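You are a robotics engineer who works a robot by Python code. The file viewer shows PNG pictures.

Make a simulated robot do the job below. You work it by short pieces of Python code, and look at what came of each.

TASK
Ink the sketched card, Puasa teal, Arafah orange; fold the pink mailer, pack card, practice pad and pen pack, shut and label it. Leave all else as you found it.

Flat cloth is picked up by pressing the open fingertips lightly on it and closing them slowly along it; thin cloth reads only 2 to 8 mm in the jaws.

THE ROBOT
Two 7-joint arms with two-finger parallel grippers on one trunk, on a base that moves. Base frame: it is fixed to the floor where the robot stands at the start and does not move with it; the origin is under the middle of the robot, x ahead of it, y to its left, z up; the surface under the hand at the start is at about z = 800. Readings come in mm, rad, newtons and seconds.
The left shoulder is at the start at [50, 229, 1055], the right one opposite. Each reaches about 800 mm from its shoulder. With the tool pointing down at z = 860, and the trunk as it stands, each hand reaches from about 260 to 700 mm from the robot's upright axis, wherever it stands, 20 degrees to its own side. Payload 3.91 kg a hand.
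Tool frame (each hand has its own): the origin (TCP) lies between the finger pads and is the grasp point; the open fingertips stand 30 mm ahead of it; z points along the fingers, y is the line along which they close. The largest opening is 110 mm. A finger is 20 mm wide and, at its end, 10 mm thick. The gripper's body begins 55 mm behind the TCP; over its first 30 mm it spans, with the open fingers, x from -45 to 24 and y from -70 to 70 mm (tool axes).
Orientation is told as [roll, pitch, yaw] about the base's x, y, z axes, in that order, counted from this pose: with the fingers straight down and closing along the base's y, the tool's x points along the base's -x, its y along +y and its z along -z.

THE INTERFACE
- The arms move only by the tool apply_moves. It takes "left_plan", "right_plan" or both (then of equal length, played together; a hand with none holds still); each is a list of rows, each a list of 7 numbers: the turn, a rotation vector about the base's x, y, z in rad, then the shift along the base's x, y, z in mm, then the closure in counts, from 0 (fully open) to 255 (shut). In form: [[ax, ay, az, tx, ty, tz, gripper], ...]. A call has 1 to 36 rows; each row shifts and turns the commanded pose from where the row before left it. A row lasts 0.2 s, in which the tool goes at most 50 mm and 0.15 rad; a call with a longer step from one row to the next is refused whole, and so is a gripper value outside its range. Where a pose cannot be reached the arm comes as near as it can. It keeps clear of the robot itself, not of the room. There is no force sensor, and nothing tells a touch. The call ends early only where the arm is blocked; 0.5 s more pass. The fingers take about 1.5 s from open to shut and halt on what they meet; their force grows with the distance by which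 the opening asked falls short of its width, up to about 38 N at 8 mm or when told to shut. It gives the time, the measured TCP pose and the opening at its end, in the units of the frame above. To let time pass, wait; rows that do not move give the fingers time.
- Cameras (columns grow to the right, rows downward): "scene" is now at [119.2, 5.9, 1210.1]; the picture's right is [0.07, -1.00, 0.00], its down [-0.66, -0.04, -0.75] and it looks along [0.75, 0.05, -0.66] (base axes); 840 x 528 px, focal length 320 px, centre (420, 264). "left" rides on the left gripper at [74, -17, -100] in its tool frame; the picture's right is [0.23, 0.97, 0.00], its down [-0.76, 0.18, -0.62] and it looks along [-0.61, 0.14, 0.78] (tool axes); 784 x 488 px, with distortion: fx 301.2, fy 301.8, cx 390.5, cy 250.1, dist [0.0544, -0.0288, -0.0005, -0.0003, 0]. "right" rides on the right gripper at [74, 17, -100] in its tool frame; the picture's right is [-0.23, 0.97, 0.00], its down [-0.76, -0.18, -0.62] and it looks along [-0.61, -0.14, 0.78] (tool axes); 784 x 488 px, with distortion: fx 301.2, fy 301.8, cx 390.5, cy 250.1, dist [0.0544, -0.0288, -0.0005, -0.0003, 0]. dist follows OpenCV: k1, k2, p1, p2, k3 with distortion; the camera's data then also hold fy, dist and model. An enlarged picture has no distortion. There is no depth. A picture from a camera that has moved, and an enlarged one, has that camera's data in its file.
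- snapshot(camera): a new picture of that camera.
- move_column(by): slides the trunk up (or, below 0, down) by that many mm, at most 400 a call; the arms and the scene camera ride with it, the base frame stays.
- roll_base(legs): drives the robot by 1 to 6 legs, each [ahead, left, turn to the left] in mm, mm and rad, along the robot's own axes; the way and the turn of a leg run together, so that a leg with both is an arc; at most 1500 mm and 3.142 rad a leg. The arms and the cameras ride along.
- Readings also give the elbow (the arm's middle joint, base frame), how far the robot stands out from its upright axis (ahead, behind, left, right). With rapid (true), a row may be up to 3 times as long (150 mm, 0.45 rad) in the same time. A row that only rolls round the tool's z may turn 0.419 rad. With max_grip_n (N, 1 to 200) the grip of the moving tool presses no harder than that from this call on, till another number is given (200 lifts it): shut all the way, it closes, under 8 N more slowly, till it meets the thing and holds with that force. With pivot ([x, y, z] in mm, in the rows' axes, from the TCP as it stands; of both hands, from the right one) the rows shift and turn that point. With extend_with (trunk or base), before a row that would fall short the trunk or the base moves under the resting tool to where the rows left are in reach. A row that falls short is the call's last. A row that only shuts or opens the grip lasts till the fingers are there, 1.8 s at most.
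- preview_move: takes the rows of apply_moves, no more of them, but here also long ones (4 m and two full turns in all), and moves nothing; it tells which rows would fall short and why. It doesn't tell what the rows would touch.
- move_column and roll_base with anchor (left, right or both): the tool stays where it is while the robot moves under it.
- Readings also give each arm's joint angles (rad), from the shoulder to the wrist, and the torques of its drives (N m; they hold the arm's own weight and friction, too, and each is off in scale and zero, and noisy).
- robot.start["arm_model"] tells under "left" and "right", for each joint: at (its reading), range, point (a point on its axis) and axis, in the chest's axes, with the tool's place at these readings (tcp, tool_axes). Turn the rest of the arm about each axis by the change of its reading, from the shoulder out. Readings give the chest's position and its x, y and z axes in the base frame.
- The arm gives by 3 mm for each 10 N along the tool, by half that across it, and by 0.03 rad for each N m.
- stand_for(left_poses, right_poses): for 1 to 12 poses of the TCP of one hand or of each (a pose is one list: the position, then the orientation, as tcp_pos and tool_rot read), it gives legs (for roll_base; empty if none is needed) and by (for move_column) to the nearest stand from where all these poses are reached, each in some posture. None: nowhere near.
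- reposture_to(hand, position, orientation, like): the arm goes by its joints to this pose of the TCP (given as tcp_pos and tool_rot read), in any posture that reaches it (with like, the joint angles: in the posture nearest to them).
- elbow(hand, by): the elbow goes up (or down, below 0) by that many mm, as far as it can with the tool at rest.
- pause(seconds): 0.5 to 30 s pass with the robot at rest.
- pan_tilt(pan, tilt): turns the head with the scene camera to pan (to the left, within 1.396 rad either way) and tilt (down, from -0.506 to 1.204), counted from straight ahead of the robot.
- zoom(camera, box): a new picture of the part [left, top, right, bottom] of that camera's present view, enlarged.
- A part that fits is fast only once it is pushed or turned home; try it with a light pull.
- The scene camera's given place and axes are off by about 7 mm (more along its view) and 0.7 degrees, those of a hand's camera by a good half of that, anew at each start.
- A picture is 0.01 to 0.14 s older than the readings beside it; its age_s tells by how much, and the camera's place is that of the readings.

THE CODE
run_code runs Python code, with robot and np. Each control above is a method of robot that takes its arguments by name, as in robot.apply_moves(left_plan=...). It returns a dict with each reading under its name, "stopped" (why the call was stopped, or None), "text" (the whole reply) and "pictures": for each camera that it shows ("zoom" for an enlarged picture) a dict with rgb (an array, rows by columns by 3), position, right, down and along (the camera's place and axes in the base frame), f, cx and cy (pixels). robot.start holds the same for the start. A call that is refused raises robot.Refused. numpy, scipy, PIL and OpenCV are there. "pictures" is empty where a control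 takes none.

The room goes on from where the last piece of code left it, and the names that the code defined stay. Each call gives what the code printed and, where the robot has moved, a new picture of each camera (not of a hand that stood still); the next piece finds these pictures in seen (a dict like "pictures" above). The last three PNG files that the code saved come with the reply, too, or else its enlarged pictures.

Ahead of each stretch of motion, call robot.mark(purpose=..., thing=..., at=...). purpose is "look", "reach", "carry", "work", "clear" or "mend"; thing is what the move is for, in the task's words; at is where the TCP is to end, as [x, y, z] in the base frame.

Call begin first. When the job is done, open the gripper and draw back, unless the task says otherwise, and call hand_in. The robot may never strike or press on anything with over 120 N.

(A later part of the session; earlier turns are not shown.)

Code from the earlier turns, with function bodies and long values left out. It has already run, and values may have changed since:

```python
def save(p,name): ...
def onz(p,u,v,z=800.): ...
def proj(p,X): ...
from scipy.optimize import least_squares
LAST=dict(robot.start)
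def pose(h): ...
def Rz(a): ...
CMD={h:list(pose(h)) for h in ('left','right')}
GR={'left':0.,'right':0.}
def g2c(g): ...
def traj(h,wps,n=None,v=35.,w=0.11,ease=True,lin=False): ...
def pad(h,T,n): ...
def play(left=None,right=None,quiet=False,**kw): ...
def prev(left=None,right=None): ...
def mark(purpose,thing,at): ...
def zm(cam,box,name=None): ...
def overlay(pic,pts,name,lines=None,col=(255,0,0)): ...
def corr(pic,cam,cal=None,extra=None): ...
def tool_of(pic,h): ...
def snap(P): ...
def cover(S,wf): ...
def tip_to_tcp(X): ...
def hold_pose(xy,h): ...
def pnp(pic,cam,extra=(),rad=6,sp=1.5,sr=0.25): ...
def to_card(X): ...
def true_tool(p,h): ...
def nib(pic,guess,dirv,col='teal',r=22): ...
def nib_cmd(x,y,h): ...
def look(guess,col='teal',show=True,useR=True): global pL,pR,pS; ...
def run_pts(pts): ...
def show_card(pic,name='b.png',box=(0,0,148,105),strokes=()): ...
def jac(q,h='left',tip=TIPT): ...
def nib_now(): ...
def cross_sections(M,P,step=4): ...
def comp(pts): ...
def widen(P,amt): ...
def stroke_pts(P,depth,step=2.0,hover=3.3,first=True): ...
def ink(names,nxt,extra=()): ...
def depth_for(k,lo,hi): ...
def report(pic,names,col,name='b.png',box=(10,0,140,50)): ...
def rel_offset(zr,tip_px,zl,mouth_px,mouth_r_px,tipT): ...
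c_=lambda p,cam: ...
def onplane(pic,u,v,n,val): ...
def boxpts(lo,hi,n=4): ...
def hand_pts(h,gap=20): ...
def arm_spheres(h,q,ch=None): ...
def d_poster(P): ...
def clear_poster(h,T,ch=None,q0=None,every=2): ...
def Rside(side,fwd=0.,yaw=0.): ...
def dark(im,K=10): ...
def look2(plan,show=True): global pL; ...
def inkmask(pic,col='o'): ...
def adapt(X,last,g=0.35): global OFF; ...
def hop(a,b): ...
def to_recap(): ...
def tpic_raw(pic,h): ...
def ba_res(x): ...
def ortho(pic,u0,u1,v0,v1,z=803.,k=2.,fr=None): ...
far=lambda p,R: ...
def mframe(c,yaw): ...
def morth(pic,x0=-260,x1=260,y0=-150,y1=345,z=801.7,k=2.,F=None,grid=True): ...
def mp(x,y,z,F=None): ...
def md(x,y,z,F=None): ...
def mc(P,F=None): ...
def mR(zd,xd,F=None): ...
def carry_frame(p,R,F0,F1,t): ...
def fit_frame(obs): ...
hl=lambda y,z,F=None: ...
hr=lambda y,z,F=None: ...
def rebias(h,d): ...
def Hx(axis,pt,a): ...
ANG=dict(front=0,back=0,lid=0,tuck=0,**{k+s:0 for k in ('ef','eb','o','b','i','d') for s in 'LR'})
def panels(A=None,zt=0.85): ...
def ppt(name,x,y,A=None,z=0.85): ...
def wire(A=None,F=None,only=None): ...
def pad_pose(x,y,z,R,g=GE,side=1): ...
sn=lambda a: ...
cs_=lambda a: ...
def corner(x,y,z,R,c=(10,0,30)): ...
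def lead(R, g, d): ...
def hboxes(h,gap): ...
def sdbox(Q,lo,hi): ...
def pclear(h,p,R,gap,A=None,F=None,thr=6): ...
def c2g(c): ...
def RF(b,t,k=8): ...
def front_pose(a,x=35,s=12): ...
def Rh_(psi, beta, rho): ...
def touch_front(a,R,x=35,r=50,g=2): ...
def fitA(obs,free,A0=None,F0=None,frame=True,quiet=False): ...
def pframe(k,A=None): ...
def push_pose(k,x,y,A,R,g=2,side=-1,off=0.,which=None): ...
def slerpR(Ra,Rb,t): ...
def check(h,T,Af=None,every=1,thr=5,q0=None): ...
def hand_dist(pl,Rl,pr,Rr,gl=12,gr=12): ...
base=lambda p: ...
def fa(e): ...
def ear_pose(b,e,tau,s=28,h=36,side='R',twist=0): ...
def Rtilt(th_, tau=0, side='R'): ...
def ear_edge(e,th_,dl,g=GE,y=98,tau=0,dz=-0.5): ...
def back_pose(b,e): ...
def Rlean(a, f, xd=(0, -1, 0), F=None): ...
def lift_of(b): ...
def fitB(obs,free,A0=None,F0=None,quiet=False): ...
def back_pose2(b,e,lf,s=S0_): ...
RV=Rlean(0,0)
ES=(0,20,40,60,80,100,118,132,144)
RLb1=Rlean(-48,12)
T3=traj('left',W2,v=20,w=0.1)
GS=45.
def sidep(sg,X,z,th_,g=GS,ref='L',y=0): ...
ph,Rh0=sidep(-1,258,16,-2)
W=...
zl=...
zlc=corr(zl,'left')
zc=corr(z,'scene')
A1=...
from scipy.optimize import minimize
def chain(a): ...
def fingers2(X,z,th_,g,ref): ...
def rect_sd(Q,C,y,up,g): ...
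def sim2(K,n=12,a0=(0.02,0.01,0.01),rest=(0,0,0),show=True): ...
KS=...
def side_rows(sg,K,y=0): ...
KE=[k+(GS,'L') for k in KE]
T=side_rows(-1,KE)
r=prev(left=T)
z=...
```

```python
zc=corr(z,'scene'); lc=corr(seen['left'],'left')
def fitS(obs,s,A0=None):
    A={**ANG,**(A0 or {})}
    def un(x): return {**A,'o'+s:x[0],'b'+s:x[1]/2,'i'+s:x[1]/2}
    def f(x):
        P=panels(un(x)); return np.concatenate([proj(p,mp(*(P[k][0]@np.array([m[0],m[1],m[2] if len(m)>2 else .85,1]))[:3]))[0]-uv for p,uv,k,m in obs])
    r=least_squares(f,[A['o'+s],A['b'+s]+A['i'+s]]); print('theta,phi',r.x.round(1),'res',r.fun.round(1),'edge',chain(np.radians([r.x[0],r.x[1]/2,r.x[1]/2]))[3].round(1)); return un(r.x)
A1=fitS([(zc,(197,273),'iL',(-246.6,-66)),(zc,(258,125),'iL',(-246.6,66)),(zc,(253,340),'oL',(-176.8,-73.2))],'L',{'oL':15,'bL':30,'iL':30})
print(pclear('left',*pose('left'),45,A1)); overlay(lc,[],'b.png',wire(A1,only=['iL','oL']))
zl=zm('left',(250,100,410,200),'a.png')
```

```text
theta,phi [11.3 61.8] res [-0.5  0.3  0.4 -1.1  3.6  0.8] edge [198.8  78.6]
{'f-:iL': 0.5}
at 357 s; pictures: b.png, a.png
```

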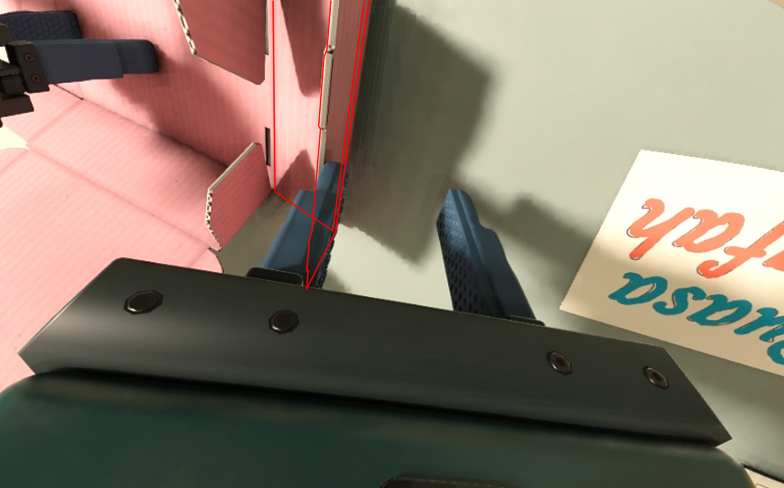

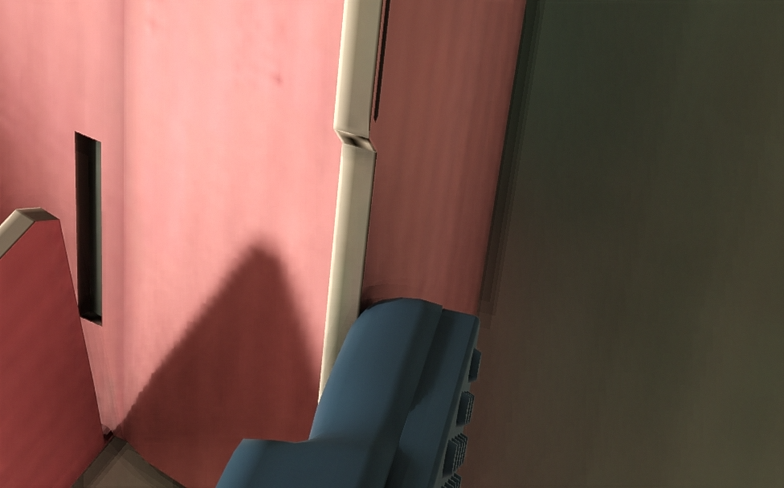

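```python
def arcK(th,r,tilt,g=2,ref='L'): return (111.2+r*cs_(th)+0.9*sn(th),0.85+r*sn(th)-0.9*cs_(th),tilt,g,ref)
KA=[(201,68,30,30,'L'),(204,59,36,16,'L'),(204,50,42,2,'L'),(197,42,48,2,'L'),(186,37,53,2,'L'),(173,36,56,2,'L'),(160,37,56,2,'L'),arcK(46,55,56),arcK(57,54,56),arcK(69,54,56),arcK(80,54,56),arcK(88,54,56),arcK(93,54,56)]
T=side_rows(-1,KA)
T=[(p,R,g2c(g)) for (p,R,_),g in zip(T,[22,8,2]+[2]*10)]
AA=[(11,55),(11,46),(12,38),(14,32),(20,25),(29,15),(37,10),(46,10),(57,10),(69,10),(80,10),(88,10),(93,10)]
check('left',T,lambda i:{'oL':AA[i][0],'bL':AA[i][1]/2,'iL':AA[i][1]/2},thr=6)
r=prev(left=T)
```

```text
0 [-238.    0.   81.] [ 1.2   1.03 -1.31  1.71  1.82 -1.26  0.53] e 0.0 elb z 1059 {'f-:iL': 1.2} hands 189
1 [-236.    0.   73.] [ 1.14  1.04 -1.28  1.68  1.91 -1.2   0.43] e 0.0 elb z 1050 {'f-:iL': -0.4} hands 193
2 [-232.    0.   65.] [ 1.07  1.04 -1.25  1.64  2.01 -1.16  0.33] e 0.0 elb z 1041 {'f-:iL': -3.6, 'f-b:iL': 3.2} hands 191
3 [-227.    0.   54.] [ 1.    1.03 -1.22  1.59  2.11 -1.13  0.22] e 0.0 elb z 1029 {'f-:iL': -3.9, 'f-b:iL': -6.7} hands 185
4 [-217.   -0.   46.] [ 0.95  1.01 -1.2   1.56  2.18 -1.1   0.14] e 0.0 elb z 1017 {'f-:iL': -2.3, 'f-b:iL': -3.1} hands 175
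5 [-204.    0.   44.] [ 0.92  0.98 -1.19  1.55  2.22 -1.08  0.12] e 0.0 elb z 1010 {'f-:oL': 4.7, 'f-:bL': -0.9, 'f-:iL': -0.9, 'f-b:iL': -0.6} hands 163
6 [-191.    0.   45.] [ 0.92  0.97 -1.2   1.57  2.2  -1.06  0.15] e 0.0 elb z 1008 {'f-:oL': -0.3, 'f-:bL': -0.1, 'f-:iL': 0.8, 'f-b:iL': -0.1} hands 150
7 [-181.   -0.   47.] [ 0.93  0.96 -1.2   1.59  2.18 -1.04  0.18] e 0.0 elb z 1008 {'f-:oL': 0.4, 'f-:bL': 2.2, 'f-:iL': 4.1, 'f-b:iL': 3.7} hands 140
8 [-172.    0.   53.] [ 0.95  0.95 -1.21  1.61  2.17 -1.03  0.21] e 0.0 elb z 1009 {'f-:oL': 0.1, 'f-:bL': 4.5} hands 130
9 [-162.    0.   59.] [ 0.96  0.94 -1.21  1.63  2.16 -1.01  0.24] e 0.0 elb z 1009 {'f-:oL': 0.1} hands 119
10 [-152.    0.   62.] [ 0.97  0.92 -1.22  1.65  2.14 -1.    0.27] e 0.0 elb z 1009 {'f-:oL': 0.1} hands 109
11 [-145.    0.   62.] [ 0.97  0.91 -1.22  1.65  2.13 -0.98  0.29] e 0.0 elb z 1008 {'f+:efL': 4.8, 'f-:oL': 0.1} hands 101
12 [-140.    0.   62.] [ 0.98  0.9  -1.23  1.66  2.12 -0.98  0.31] e 0.0 elb z 1008 {'f+:efL': 5.6, 'f-:oL': 0.1} hands 97
every row is in reach
at 357 s; pictures: scene
```

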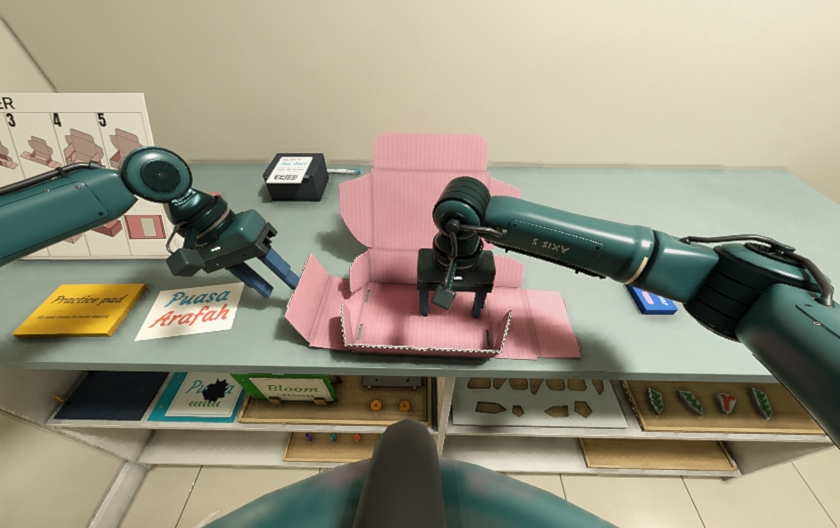

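```python
KA=[(200,70,32,30,'L'),(201,64,40,16,'L'),(201,59,48,2,'L'),(199,53,56,2,'L'),(194,45,62,2,'L'),(184,38,62,2,'L'),(172,36,62,2,'L'),(160,37,62,2,'L'),arcK(46,55,61),arcK(57,54,60),arcK(69,54,59),arcK(80,54,58),arcK(88,54,58),arcK(93,54,58)]
T=side_rows(-1,KA)
T=[(p,R,g2c(g)) for (p,R,_),g in zip(T,[22,8,2]+[2]*11)]
r=prev(left=T)
if 'every' in r['text']:
    mark('work','pink mailer left side wall',T[-1][0]); play(left=T[:9])
    z=zm('scene',(200,200,560,426),'c.png')
```

```text
every row is in reach
left uvz [ 566.86 -227.82  846.3 ] err [0.57 2.69 1.59] rot err(deg) [ 0.15 -0.    0.39] gap 0.0 q [ 0.92  0.96 -1.22  1.55  2.32 -1.03  0.06] elb [ 312.   74. 1004.]
at 359 s; pictures: scene, left, c.png
```

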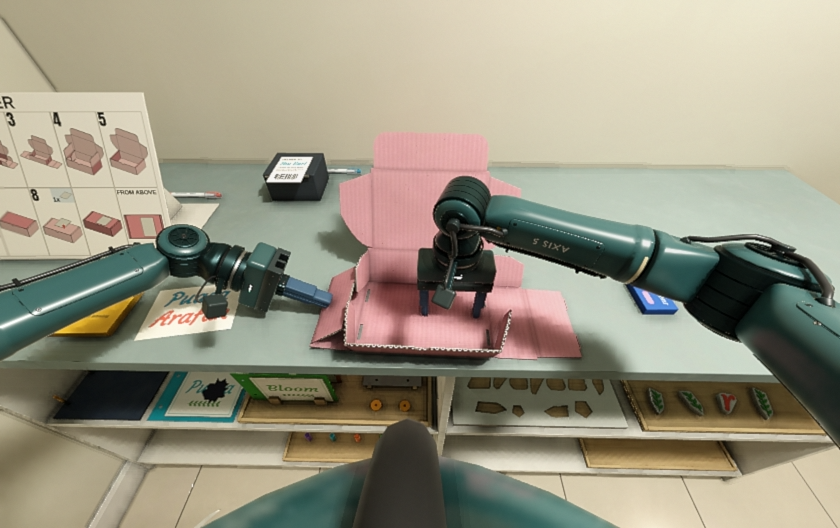

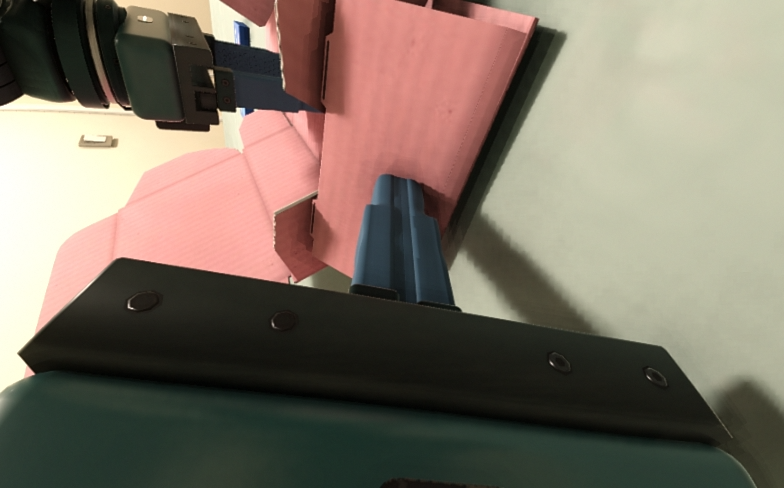

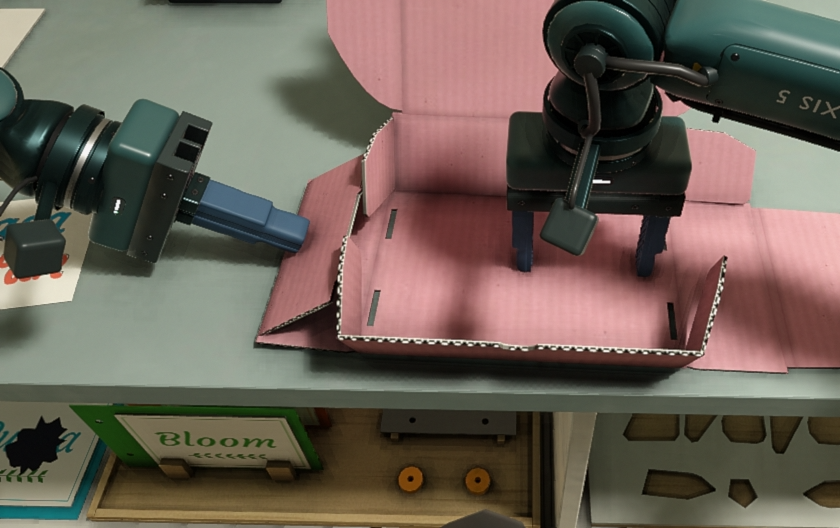

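```python
zc=corr(z,'scene'); lc=corr(seen['left'],'left')
F1,A1=fitA([(zc,(391,224),'floor',(-104.7,38)),(zc,(374,307),'floor',(-104.7,-38)),(zc,(672,321),'floor',(104.7,-38)),(zc,(787,372),'oR',(176.8,-73.2)),(zc,(340,337),'front',(-108,-136.8,.85)),(zc,(703,353),'front',(108,-136.8,.85)),(zc,(394,112),'back',(-108,136.8,.85))],['front','back'])
MF=F1; ANG.update(A1)
A1=fitS([(zc,(254,343),'oL',(-176.8,-73.2)),(zc,(336,302),'iL',(-246.6,-66)),(lc,(537,17),'oL',(-176.8,-73.2,0)),(lc,(312,254),'iL',(-246.6,66,0))],'L',{'oL':8,'bL':60,'iL':60})
print(pclear('left',*pose('left'),0,A1)); p,R=pose('left'); print('Lc',mc(p+R@np.array([0,-10,30])),LAST['left_joint torques'])
overlay(zc,[],'b.png',wire(A1,only=['iL','oL','bL'])); zl=zm('left',(290,0,610,200),'a.png')
```

```text
centre [ 560.7 -411.2] yaw -2.01 {'front': np.float64(68.2), 'back': np.float64(56.5)} res [ 0.2 -0.7 -0.3  0.6  0.6 -0.5  0.9 -0.1 -2.2 -0.3  1.1 -0.  -0.3 -0.3]
theta,phi [ 10.  141.3] res [ 1.9 -3.  -5.8  1.6 -5.7  3.9  6.6  2.4] edge [121.2  49. ]
{'f+:iL': -2.7, 'f-:iL': 1.4}
Lc [-152.44   -0.03   40.42] [12.77, -0.52, 6.55, 3.47, 1.21, 0.56, 0.19]
at 359 s; pictures: b.png, a.png
```

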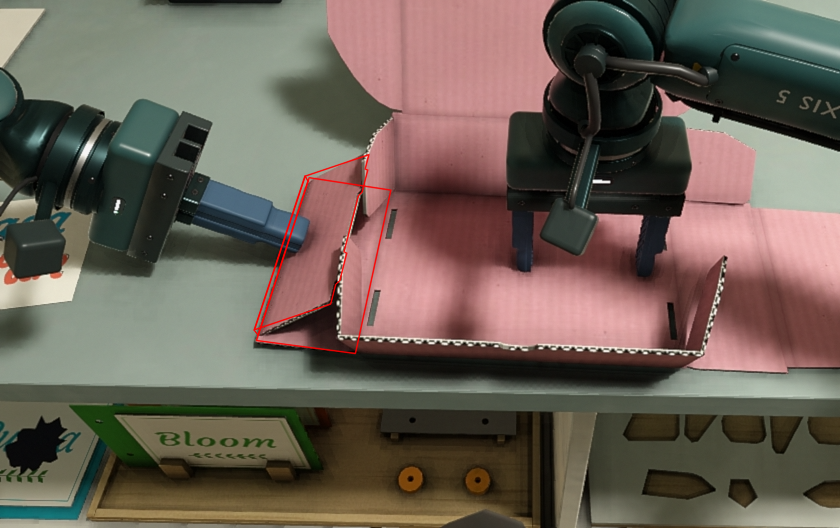

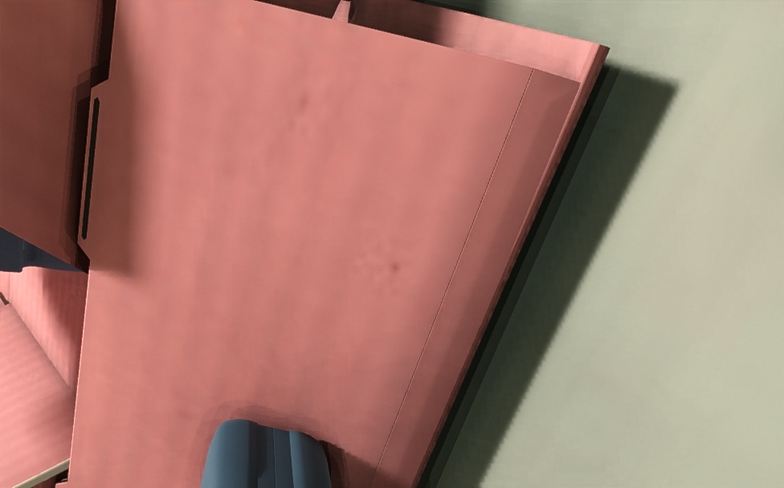

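```python
zlc=corr(zl,'left')
obs=[(zc,(254,343),'oL',(-176.8,-73.2,.85)),(zlc,(533,69),'iL',(-183.2,-69,0)),(zlc,(579,81),'bL',(-176.8,-69.3,0)),(zlc,(609,48),'oL',(-176.8,-73.2,0)),(zlc,(108,80),'iL',(-246.6,-51,0)),(zlc,(90,260),'iL',(-246.6,-25,0)),(lc,(312,254),'iL',(-246.6,66,0)),(zc,(391,224),'floor',(-104.7,38)),(zc,(374,307),'floor',(-104.7,-38)),(zc,(672,321),'floor',(104.7,-38))]
F1,A1=fitA(obs,['oL','bL','iL'],{'oL':8,'bL':70,'iL':70})
overlay(zlc,[],'a.png',wire(A1,F1,only=['iL','oL','bL']))
print(chain(np.radians([A1['oL'],A1['bL'],A1['iL']])).round(1))
z2=zm('scene',(290,300,380,357),'c.png'); z3=zm('scene',(300,110,560,273),'d.png')
```

```text
centre [ 559.2 -410.6] yaw -2.18 {'oL': np.float64(9.2), 'bL': np.float64(138.4), 'iL': np.float64(-5.4)} res [ 0.5 -1.1  2.5  0.5  3.5 -0.1 -5.1 -1.2 -1.1  6.1 -0.  -5.9 -0.4  1.9 -0.6  0.4 -1.5  2.  -0.   1.7]
[[111.2   0.8]
 [176.   11.3]
 [170.6  14.7]
 [120.4  53.6]]
at 359 s; pictures: a.png, c.png, d.png
```

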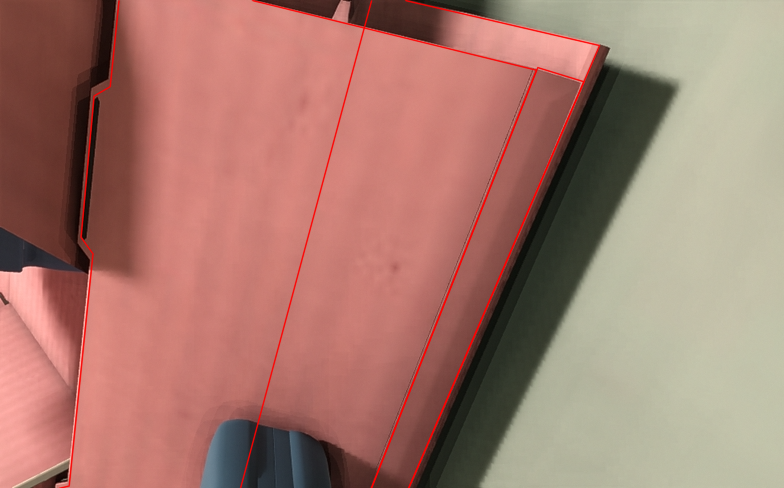

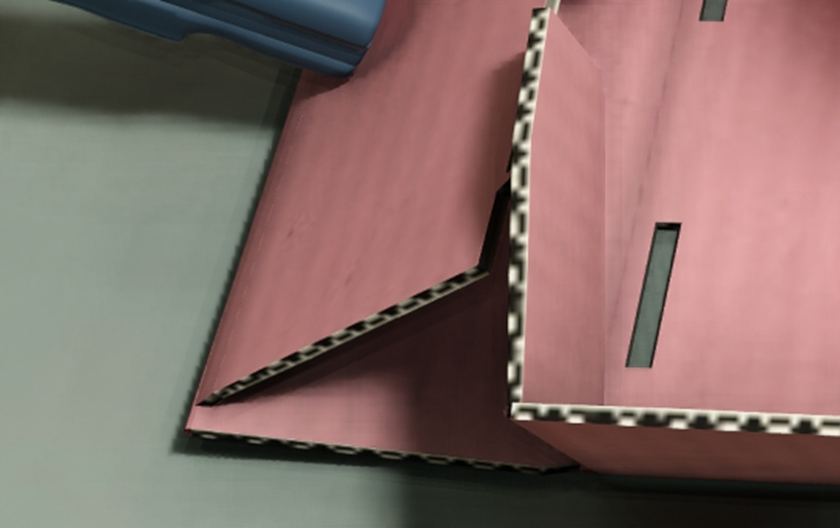

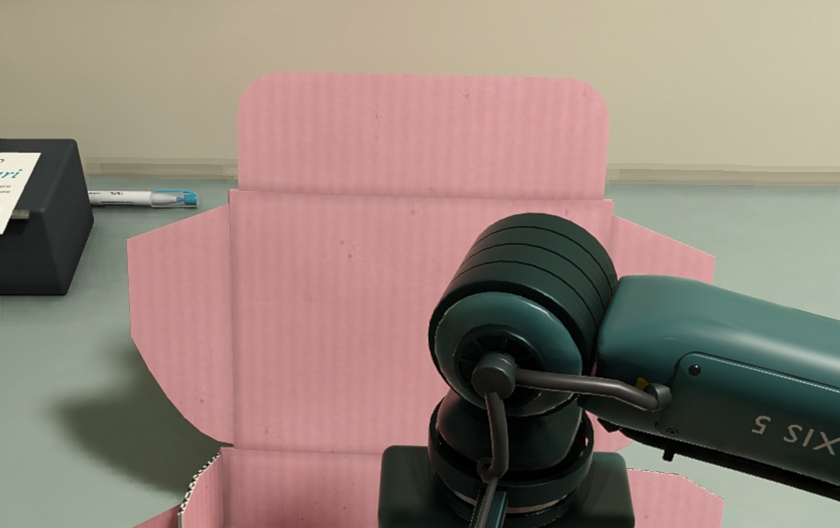

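```python
z3c=corr(z3,'scene')
F1,A2=fitA([(z3c,(229,189),'lid',(-100.2,276.8)),(z3c,(613,199),'lid',(100.2,276.8)),(z3c,(127,240),'dL',(-156.2,251)),(z3c,(714,257),'dR',(156.2,251)),(z3c,(222,448),'back',(-108,136.8)),(zc,(391,224),'floor',(-104.7,38)),(zc,(374,307),'floor',(-104.7,-38)),(zc,(672,321),'floor',(104.7,-38)),(zc,(787,372),'oR',(176.8,-73.2))],['back'])
MF=F1; ANG['back']=A2['back']
KB=[(160,44,60,2,'L'),(178,50,55,2,'L'),(200,56,48,2,'L'),(214,66,40,2,'L'),(216,78,32,10,'C'),(210,84,25,26,'C'),(205,84,20,30,'C')]
T=side_rows(-1,KB)
bb=[125,100,72,70,70,70,70]
check('left',T,lambda i:{'oL':3,'bL':bb[i],'iL':0},thr=8)
r=prev(left=T)
if 'every' in r['text']:
    mark('mend','pink mailer left side wall',T[-1][0]); play(left=T)
    z=zm('scene',(240,240,440,365),'c.png')
```

```text
centre [ 560.2 -411.1] yaw -2.05 {'back': np.float64(60.5)} res [ 0.7  0.9 -0.6  1.5 -0.4 -2.7  1.2 -2.6 -1.8 -0.2  0.1 -0.4 -0.5  1.1  0.6  0.2  0.9  0.7]
0 [-191.    0.   49.] [ 0.93  0.97 -1.22  1.54  2.31 -1.06  0.06] e 0.0 elb z 1010 {'f+:iL': 7.5} hands 149
1 [-209.   -0.   58.] [ 0.99  1.01 -1.24  1.57  2.24 -1.09  0.13] e 0.0 elb z 1024 {} hands 166
2 [-230.    0.   68.] [ 1.07  1.05 -1.27  1.6   2.14 -1.13  0.23] e 0.0 elb z 1040 {} hands 187
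3 [-242.   -0.   82.] [ 1.15  1.07 -1.3   1.65  2.02 -1.19  0.35] e 0.0 elb z 1055 {} hands 200
4 [-232.   -0.  103.] [ 1.26  1.04 -1.32  1.72  1.89 -1.26  0.53] e 0.0 elb z 1068 {} hands 188
5 [-223.   -0.  111.] [ 1.32  0.99 -1.35  1.76  1.78 -1.33  0.66] e 0.0 elb z 1076 {} hands 174
6 [-215.    0.  112.] [ 1.36  0.95 -1.38  1.78  1.71 -1.37  0.74] e 0.0 elb z 1080 {} hands 167
every row is in reach
left uvz [ 567.87 -197.83  911.9 ] err [-0.1  -1.81 -0.29] rot err(deg) [-0.12 -0.17  0.1 ] gap 29.9 q [ 1.37  0.95 -1.4   1.79  1.71 -1.36  0.74] elb [ 346.   72. 1082.]
at 361 s; pictures: scene, left, c.png
```

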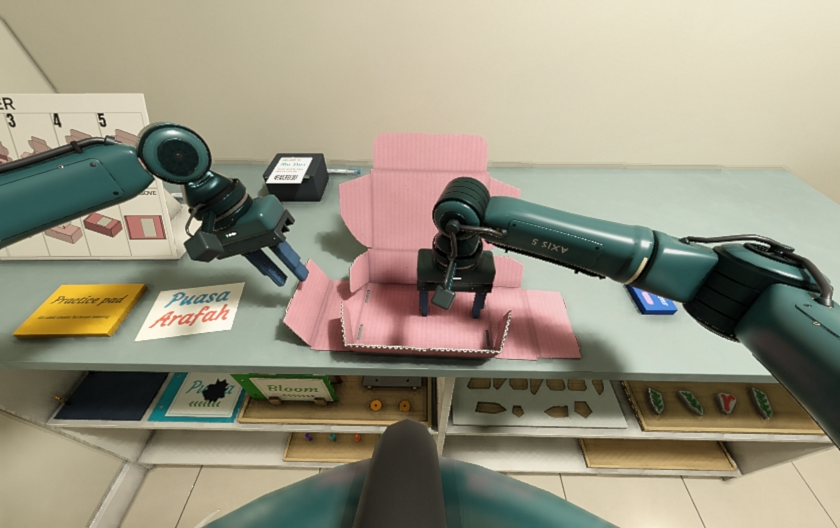

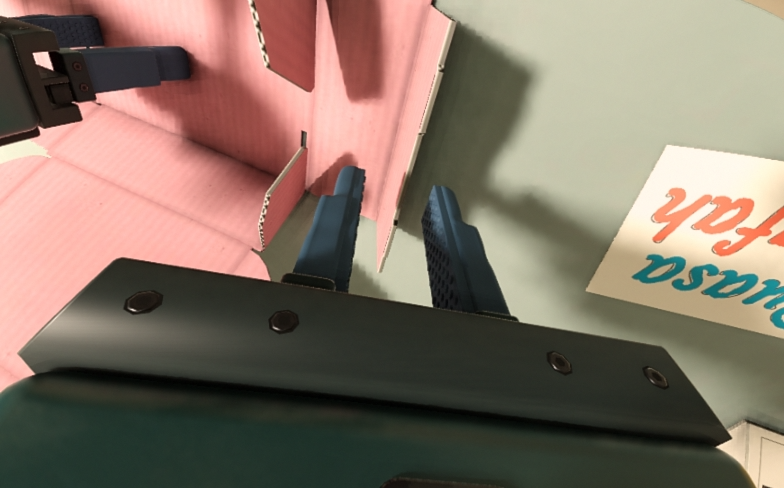

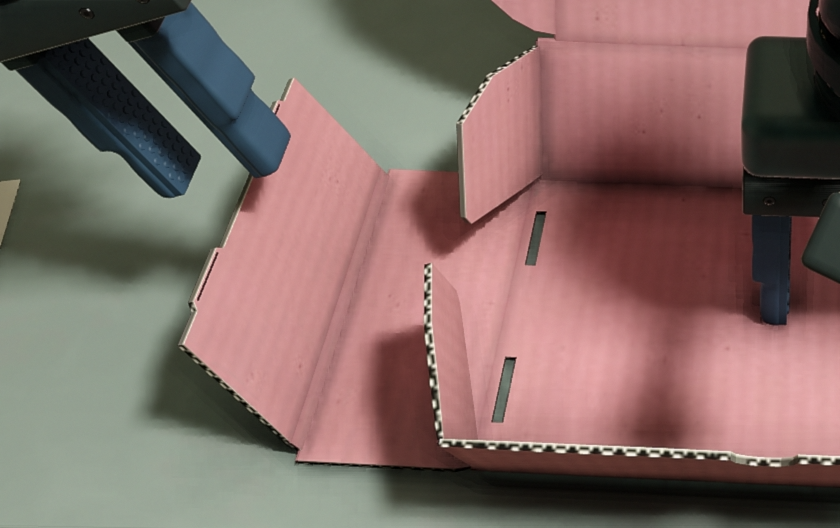

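```python
zc=corr(z,'scene'); lc=corr(seen['left'],'left')
obs=[(zc,(181,346),'iL',(-246.6,-66,.85)),(zc,(292,79),'iL',(-246.6,66,.85)),(zc,(296,461),'oL',(-176.8,-73.2)),(zc,(392,170),'oL',(-176.8,73.2)),(zc,(536,238),'floor',(-104.7,38)),(zc,(504,389),'floor',(-104.7,-38)),(lc,(381,272),'iL',(-246.6,66,.85)),(lc,(455,22),'iL',(-246.6,-66,.85))]
F1,A1=fitA(obs,['oL','bL','iL'],{'oL':1,'bL':65,'iL':0},frame=False)
ch_=chain(np.radians([A1['oL'],A1['bL'],A1['iL']])); print(ch_.round(1)); ETA=A1['oL']+A1['bL']+A1['iL']
def inner_pinch(sg,th,eta,g,d=24,y=0):
    C1=np.array([111.2+65.6*cs_(th),0.85+65.6*sn(th)]); t=C1+d*np.array([cs_(eta),sn(eta)])
    return sidep(sg,t[0],t[1],90-eta,g,'C',y)
print(ETA,mc(inner_pinch(-1,A1['oL'],ETA,2)[0]))
for th_,eta in [(0,ETA),(30,ETA+8),(60,ETA+18),(93,97)]:
    p,R=inner_pinch(-1,th_,eta,2); print(th_,eta,mc(p).round(),hand_dist(p,R,*CMD['right'],2,76),pclear('left',p,R,2,{'oL':th_,'bL':eta-th_,'iL':0,'efL':90,'ebL':90}))
```

```text
centre [ 560.2 -411.1] yaw -2.05 {'oL': np.float64(0.3), 'bL': np.float64(46.6), 'iL': np.float64(22.0)} res [-0.7  1.1 -1.1  0.5  0.   1.  -2.7 -0.2 -0.6 -0.2 -0.2  0.8 -1.2  0.3 -1.1  0.1]
[[111.2   0.8]
 [176.8   1.2]
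 [181.2   5.9]
 [204.   65. ]]
68.90099744074263 [-196.24   -0.     51.57]
0 68.90099744074263 [-196.   -0.   51.] (np.float64(145.12454605825593), 'body/body') {'f+:iL': 0.1, 'f+b:iL': 0.1, 'f-:iL': 0.1, 'f-b:iL': 0.1}
30 76.90099744074263 [-180.    0.   86.] (np.float64(120.50433169189456), 'body/body') {'f+:iL': 0.1, 'f+b:iL': 0.1, 'f-:iL': 0.1, 'f-b:iL': 0.1}
60 86.90099744074263 [-147.    0.  112.] (np.float64(81.99828979110622), 'body/body') {'f+:iL': 0.1, 'f+b:iL': 0.1, 'f-:iL': 0.2, 'f-b:iL': 0.2}
93 97 [-101.    0.  120.] (np.float64(31.04800005477047), 'body/wrist') {'f+:iL': 0.1, 'f+b:iL': 0.1, 'f-:iL': 0.1, 'f-b:iL': 0.1}
at 361 s; pictures: none, as the robot has not moved
```

```python
def inner_pinch(sg,th,eta,g,d=28,off=0,y=0):
    C1=np.array([111.2+65.6*cs_(th),0.85+65.6*sn(th)]); t=C1+d*np.array([cs_(eta),sn(eta)])+off*np.array([sn(eta),-cs_(eta)])
    return sidep(sg,t[0],t[1],90-eta,g,'C',y)
T=[(*inner_pinch(-1,0.3,ETA,g,d,2.4),g2c(g)) for d,g in [(74,28),(55,22),(36,14),(28,10)]]
mark('reach','pink mailer left side wall',T[-1][0]); play(left=T,quiet=True)
play(left=[(T[-1][0],T[-1][1],255.)],max_grip_n=20)
ths=[3,10,20,31,42,53,64,75,84,90,93]
T=[(*inner_pinch(-1,t,ETA+(97-ETA)*t/93,2,28-0.3*0,2.4-1.9*t/93),255.) for t in ths]
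r=prev(left=T)
if 'every' in r['text'] and 1<LAST['left_finger_gap']<3.5:
    mark('work','pink mailer left side wall',T[-1][0]); play(left=T)
    z=zm('scene',(240,200,560,401),'c.png')
```

```text
left uvz [ 568.55 -214.32  853.  ] err [ 1.13 -2.97 -1.44] rot err(deg) [ 0.12 -0.18  0.04] gap 3.0 q [ 1.25  0.91 -1.43  1.76  1.63 -1.24  0.73] elb [ 352.   60. 1056.]
every row is in reach
left uvz [ 564.64 -309.92  922.9 ] err [ 0.77  0.09 -1.09] rot err(deg) [ 0.04 -0.12 -0.02] gap 2.5 q [ 1.54  0.44 -1.55  1.7   1.5  -1.7   1.2 ] elb [ 446.  -56. 1110.]
at 365 s; pictures: scene, left, c.png
```

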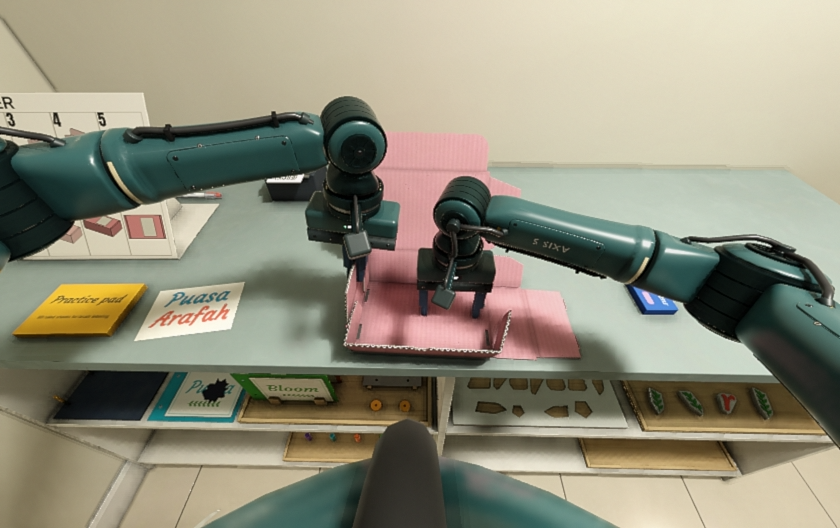

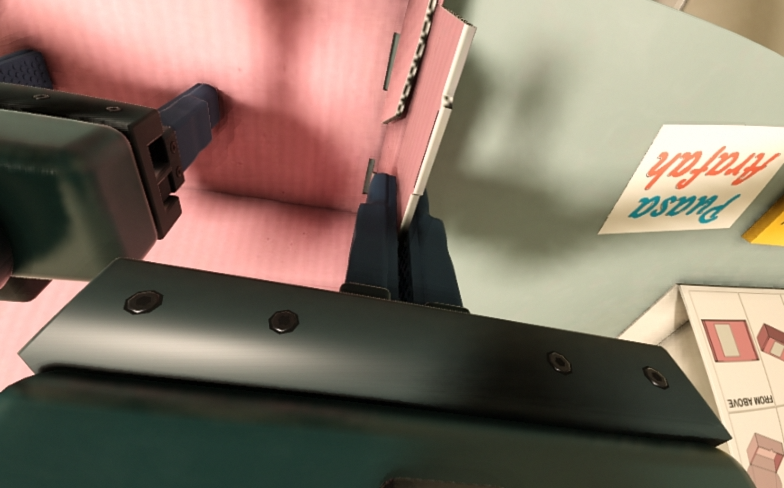

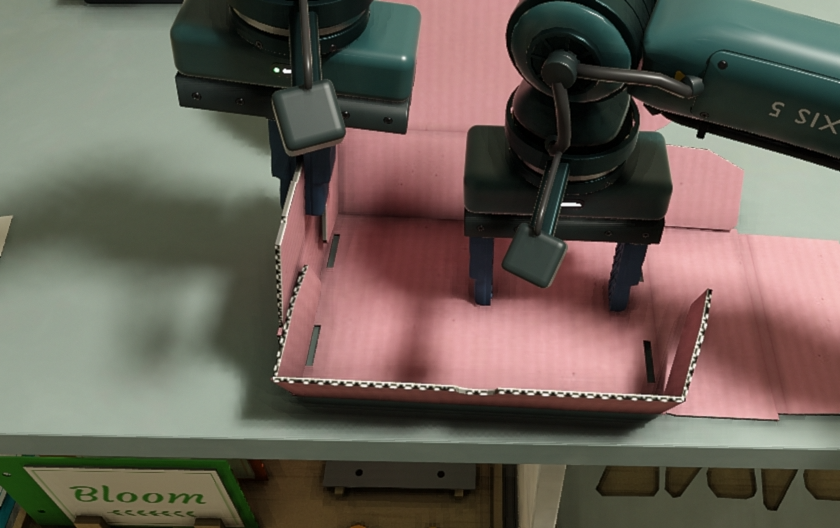

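```python
zc=corr(z,'scene'); s=corr(seen['scene'],'scene'); z3=zm('scene',(300,110,560,273)); z3c=corr(z3,'scene'); save(z3,'d.png')
F1,A1=fitA([(zc,(333,250),'floor',(-104.7,38)),(zc,(313,345),'floor',(-104.7,-38)),(zc,(649,361),'floor',(104.7,-38)),(zc,(779,419),'oR',(176.8,-73.2)),(zc,(275,378),'front',(-108,-136.8,.85)),(zc,(684,400),'front',(108,-136.8,.85)),(zc,(710,291),'efR',(175.6,-119,.85)),(zc,(305,267),'efL',(-175.6,-119,.85)),(zc,(744,168),'ebR',(175.6,119)),(zc,(737,230),'ebR',(172,74.5))],['front','back','efR','efL'])
MF=F1; ANG.update(A1); ANG.update(oL=42,bL=35,iL=10,efL=76,ebL=76)
RRb0=Rlean(50,-18); RRb1=Rlean(48,10)
pb0=push_pose('ebR',158,105,{},RRb0,off=6)
WR=[(mp(50,6,70),None,60),(mp(85,12,108),slerpR(RV,RRb0,.15),30),(mp(165,25,98),slerpR(RV,RRb0,.55),2),(mp(226,90,58),RRb0,None),(pb0+md(20,5,2),RRb0,None),(pb0,RRb0,None)]
TR=traj('right',WR,v=32,w=0.13)
PH_L=mp(-50,5,24.7)
pl,Rl=CMD['left']
WL=[(pl+md(-6,0,2),Rl,16),(mp(-135,0,135),RV,22),(mp(-152,0,168),RV,40),(mp(-95,3,168),RV,60),(mp(-55,5,120),RV,72),(mp(-50,5,44),RV,72)]
TL=traj('left',WL,v=30,w=0.12)+[(mp(-50,5,z_),RV,g2c(72)) for z_ in (35,28,24.7)]
n=max(len(TL),len(TR)); TL=pad('left',TL,n); TR=pad('right',TR,n)
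for i in range(n):
    print(i,mc(TL[i][0]).round(),mc(TR[i][0]).round(),round(hand_dist(*TL[i][:2],*TR[i][:2],c2g(TL[i][2]),c2g(TR[i][2]))[0]),pclear('left',*TL[i][:2],c2g(TL[i][2]),thr=8) if i>3 else '',pclear('right',*TR[i][:2],c2g(TR[i][2]),thr=8))
r=prev(left=TL,right=TR)
```

```text
centre [ 560.9 -410.6] yaw -2.5 {'front': np.float64(67.7), 'back': np.float64(58.3), 'efR': np.float64(71.8), 'efL': np.float64(94.4)} res [ 1.9  0.4  1.2  0.1  1.2  1.1  0.6  2.  -2.5  0.8  0.5  0.3  0.6 -1.7  0.3 -2.2  0.6 -0.2 -4.5 -1.2]
0 [-115.   -1.  128.] [46.  5. 42.] 44  {}
1 [-140.    0.  141.] [51.  6. 72.] 72  {}
2 [-152.    0.  168.] [ 71.  10. 101.] 113  {}
3 [-126.    1.  168.] [ 97.  14. 108.] 122  {}
4 [-92.   3. 168.] [127.  17. 105.] 127 {} {}
5 [-68.   4. 148.] [156.  22. 100.] 136 {} {}
6 [-55.   5. 119.] [180.  33.  93.] 154 {} {}
7 [-52.   5.  91.] [205.  54.  81.] 182 {} {}
8 [-50.   5.  60.] [222.  78.  66.] 197 {} {}
9 [-50.   5.  44.] [222. 101.  51.] 199 {} {}
10 [-50.   5.  35.] [197. 117.  38.] 183 {'f+:floor': 3.3, 'f-:floor': 3.3, 'f+:table': 5.0, 'f-:table': 5.0} {}
11 [-50.   5.  28.] [181. 112.  37.] 166 {'f+:floor': -3.7, 'f-:floor': -3.7, 'f+:table': -2.0, 'f-:table': -2.0} {'f+:ebR': 2.7, 'f+b:ebR': 5.1, 'f-:ebR': 7.9}
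12 [-50.   5.  25.] [181. 112.  37.] 165 {'f+:floor': -5.1, 'f-:floor': -5.7, 'f+:table': -5.3, 'f-:table': -5.3} {'f+:ebR': 2.7, 'f+b:ebR': 5.1, 'f-:ebR': 7.9}
right hand would fall short: row 11 (row 11: joint 7 at its end (1 is at the shoulder); short by 19.0 mm and 0.0 rad; another posture of the arm reaches the last pose; with extend_with the robot looks for a place from which the rows are in reach)
at 365 s; pictures: scene, d.png
```

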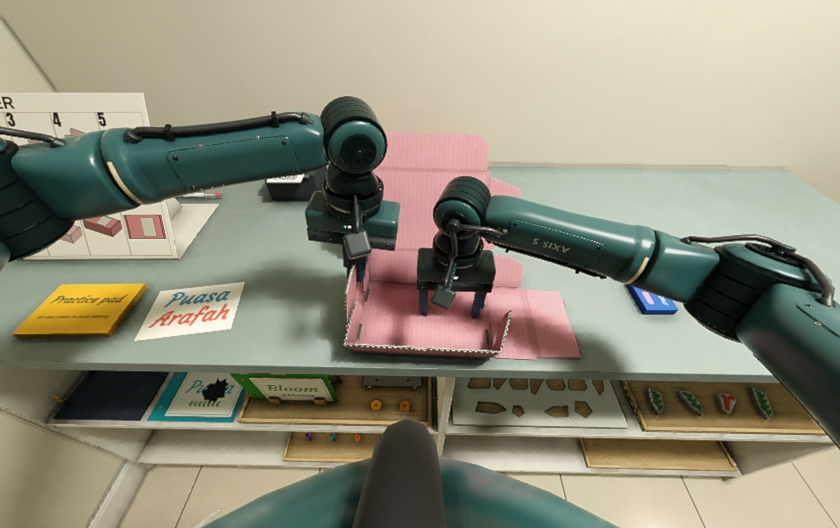

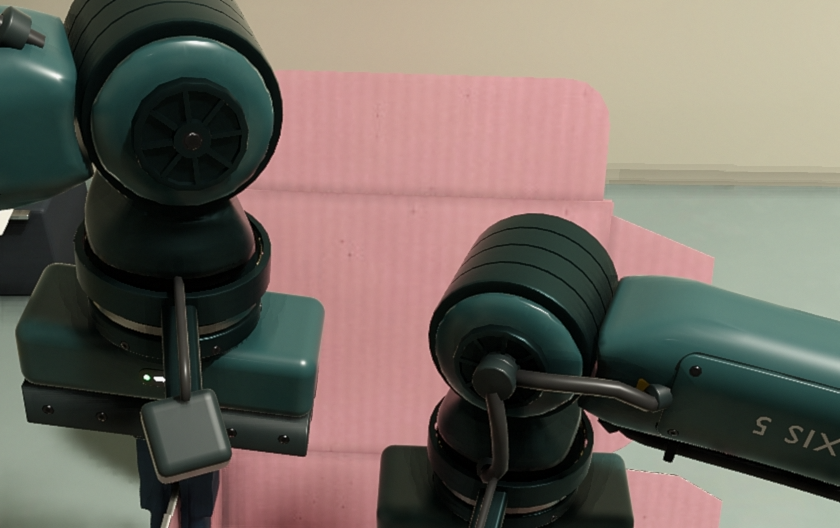

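```python
ANG['back']=59.
RRb0=Rlean(50,-19,(-0.75,-0.65,0)); RRb1=Rlean(48,10,(-0.6,-0.8,0))
pb0=push_pose('ebR',158,106,{},RRb0,off=7)
WR=[(mp(50,6,70),None,60),(mp(85,12,108),slerpR(RV,RRb0,.15),30),(mp(165,25,98),slerpR(RV,RRb0,.55),2),(mp(228,92,58),RRb0,None),(pb0+md(22,6,2),RRb0,None),(pb0,RRb0,None)]
TR=traj('right',WR,v=30,w=0.13)
g0=GR['left']; GR['left']=g2c(16)
TL=traj('left',WL[1:],v=26,w=0.12)+[(mp(-50,5,z_),RV,g2c(72)) for z_ in (35,28,24.7)]
GR['left']=g0
n=max(len(TL),len(TR)); TL=pad('left',TL,n); TR=pad('right',TR,n)
for i in range(n):
    print(i,mc(TL[i][0]).round(),mc(TR[i][0]).round(),round(hand_dist(*TL[i][:2],*TR[i][:2],c2g(TL[i][2]),c2g(TR[i][2]))[0]),pclear('right',*TR[i][:2],c2g(TR[i][2]),thr=8))
r=prev(left=TL,right=TR)
if 'every' in r['text']:
    mark('clear','pink mailer left side wall',CMD['left'][0]); play(left=[(*CMD['left'],g2c(16))],quiet=True,max_grip_n=200)
    mark('reach','pink mailer floor and back right ear',pb0); play(left=TL,right=TR)
    z=zm('scene',(280,200,620,414),'c.png')
```

```text
0 [-114.   -1.  126.] [46.  5. 41.] 43 {}
1 [-135.    0.  135.] [50.  6. 68.] 66 {}
2 [-149.    0.  161.] [65.  9. 96.] 101 {}
3 [-147.    0.  168.] [ 88.  13. 108.] 127 {}
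4 [-118.    2.  168.] [111.  15. 107.] 128 {}
5 [-92.   3. 168.] [136.  18. 104.] 132 {}
6 [-72.   4. 153.] [158.  23. 100.] 138 {}
7 [-57.   5. 129.] [178.  31.  94.] 147 {}
8 [-53.   5. 107.] [198.  47.  85.] 175 {}
9 [-51.   5.  83.] [216.  66.  74.] 192 {}
10 [-50.   5.  58.] [227.  86.  62.] 200 {}
11 [-50.   5.  44.] [220. 108.  48.] 199 {}
12 [-50.   5.  35.] [196. 119.  39.] 182 {}
13 [-50.   5.  28.] [181. 113.  38.] 166 {'f+:ebR': 7.9, 'f-:ebR': 4.6, 'f-b:ebR': 6.6, 'f-:table': 7.9}
14 [-50.   5.  25.] [181. 113.  38.] 165 {'f+:ebR': 7.9, 'f-:ebR': 4.6, 'f-b:ebR': 6.6, 'f-:table': 7.9}
every row is in reach
left uvz [ 570.19 -361.22  833.  ] err [ 2.14 -0.35  8.3 ] rot err(deg) [ 0.05 -0.23 -0.19] gap 71.9 q [ 1.37  0.33 -1.61  1.57  1.38 -1.46  1.19] elb [ 453.  -85. 1060.]
right uvz [ 664.81 -596.7   836.7 ] err [-1.17 -0.17 -1.11] rot err(deg) [-0.19  0.09 -0.02] gap 0.2 q [ 0.99  0.59 -0.93  0.92 -1.2   1.54 -2.3 ] elb [ 404. -791.  986.]
at 370 s; pictures: scene, right, left, c.png
```

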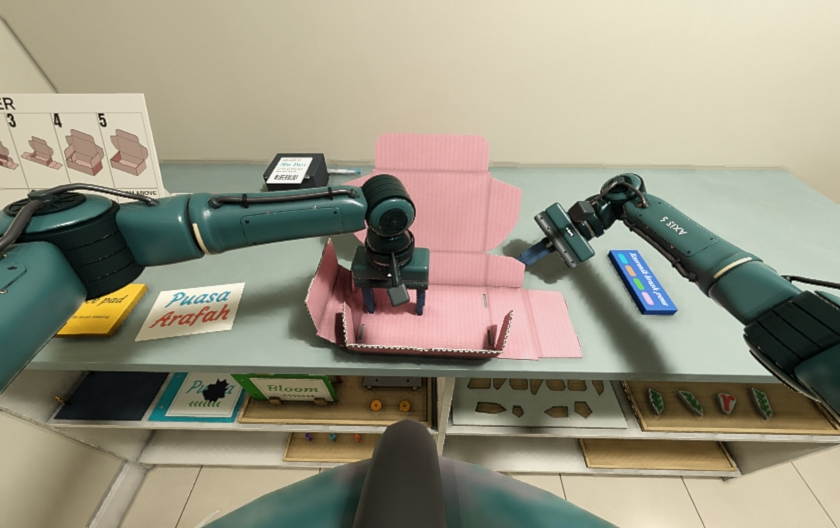

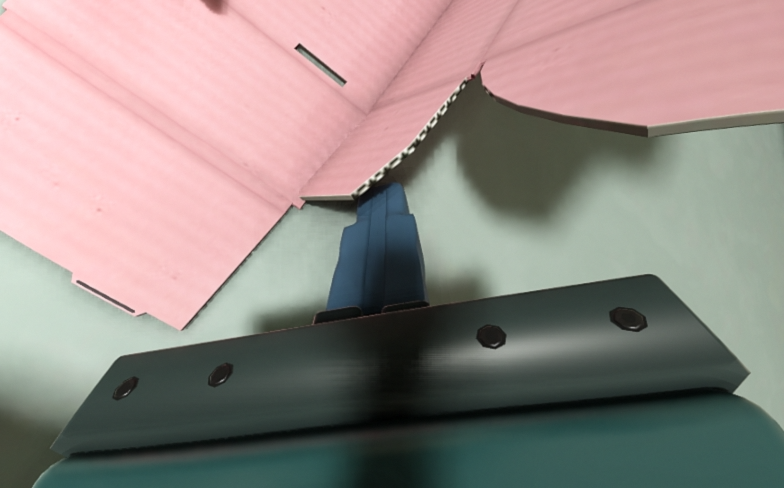

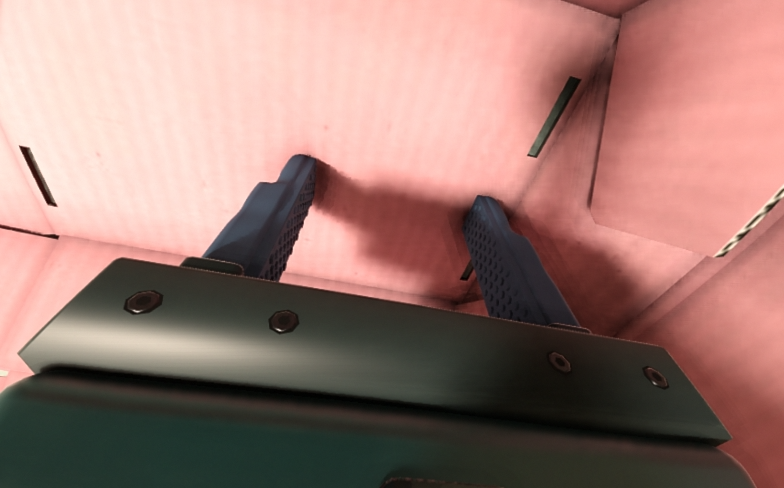

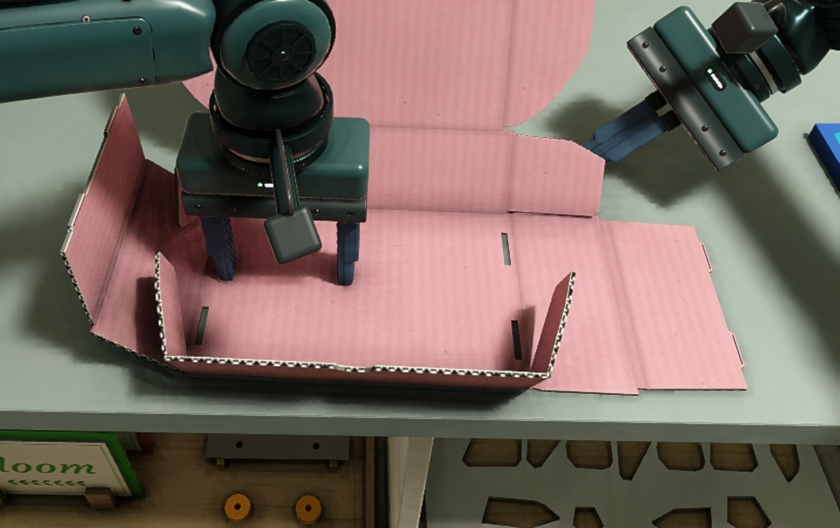

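```python
zc=corr(z,'scene'); rc=corr(seen['right'],'right')
F1,A1=fitA([(zc,(202,326),'floor',(-104.7,-38)),(zc,(517,340),'floor',(104.7,-38)),(zc,(506,249),'floor',(104.7,38)),(zc,(746,389),'iR',(246.6,-66)),(zc,(693,227),'iR',(246.6,66)),(zc,(164,357),'front',(-108,-136.8,.85)),(zc,(548,376),'front',(108,-136.8,.85)),(zc,(573,273),'efR',(175.6,-119,.85)),(zc,(157,254),'efL',(-175.6,-119,.85)),(zc,(605,161),'ebR',(175.6,119)),(rc,(354,196),'ebR',(175.6,119,.85)),(rc,(482,66),'back',(100.2,136.8,.85)),(rc,(181,328),'iR',(246.6,66)),(rc,(321,64),'floor',(104.7,38)),
 (zc,(62,252),'iL',(-246.6,-66,.85)),(zc,(124,95),'iL',(-246.6,66,.85)),(zc,(90,332),'oL',(-176.8,-73.2,.85))],['front','back','efR','efL','ebR','oL','bL'])
MF=F1; ANG.update(A1)
W2=[]
for e in ES:
    R_=slerpR(RRb0,RRb1,(e-10)/110); W2.append((push_pose('ebR',158,105,{'ebR':e},R_),R_,None))
q=check('right',[(p,R_,255) for p,R_,g in W2],lambda i:{'ebR':ES[i]},thr=10)
T3=traj('right',W2,v=20,w=0.1); r=prev(right=T3)
```

```text
centre [ 560.6 -411.9] yaw -2.0 {'front': np.float64(68.0), 'back': np.float64(60.0), 'efR': np.float64(70.8), 'efL': np.float64(76.2), 'ebR': np.float64(3.8), 'oL': np.float64(42.9), 'bL': np.float64(37.8)} res [-2.4  0.7 -1.9  0.3 -1.6 -0.3  0.6 -0.  -0.7 -0.5 -2.2  1.2  0.4 -0.7  0.3 -0.9 -0.3 -1.5 -1.7 -1.7 -2.5  1.5 -4.   1.6  1.3  0.8 -0.7  2.2  1.1  0.4 -1.3
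 -2.3 -0.7  1.5]
0 [181. 107.  41.] [ 0.98  0.62 -0.93  0.96 -1.19  1.53 -2.28] e 0.0 elb z 984 {'f+:ebR': 0.8, 'f+b:ebR': 4.4, 'f-:ebR': -1.9, 'f-b:ebR': 3.1} hands 162
1 [182.  88.  51.] [ 0.93  0.7  -0.91  1.15 -1.18  1.47 -2.22] e 0.0 elb z 982 {'f+:ebR': 1.1, 'f+b:ebR': 7.4, 'f-:ebR': 0.2, 'f-b:ebR': 7.3} hands 154
2 [177.  72.  60.] [ 0.88  0.78 -0.88  1.33 -1.2   1.37 -2.18] e 0.0 elb z 982 {'f+:ebR': 0.2, 'f-:ebR': 2.1} hands 143
3 [167.  58.  67.] [ 0.84  0.84 -0.87  1.49 -1.24  1.27 -2.14] e 0.0 elb z 983 {'f+:ebR': 0.9, 'f-:ebR': 4.3} hands 130
4 [151.  48.  73.] [ 0.81  0.87 -0.87  1.62 -1.3   1.18 -2.1 ] e 0.0 elb z 982 {'f+:ebR': 1.1, 'f-:ebR': 6.0} hands 112
5 [131.  43.  75.] [ 0.79  0.87 -0.88  1.7  -1.39  1.09 -2.05] e 0.0 elb z 980 {'f+:ebR': 1.0, 'f-:ebR': 6.3} hands 92
6 [113.  44.  73.] [ 0.79  0.85 -0.9   1.75 -1.48  1.02 -2.01] e 0.0 elb z 975 {'f+:ebR': 1.0, 'f-:ebR': 5.7} hands 75
7 [103.  48.  71.] [ 0.8   0.82 -0.91  1.73 -1.5   1.01 -2.  ] e 0.0 elb z 972 {'f+:ebR': 0.8, 'f-:ebR': 4.8} hands 67
8 [96. 53. 68.] [ 0.81  0.79 -0.92  1.71 -1.52  1.01 -2.  ] e 0.0 elb z 970 {'f+:ebR': 1.0, 'f-:ebR': 3.8} hands 62
every row is in reach
at 370 s; pictures: scene
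```

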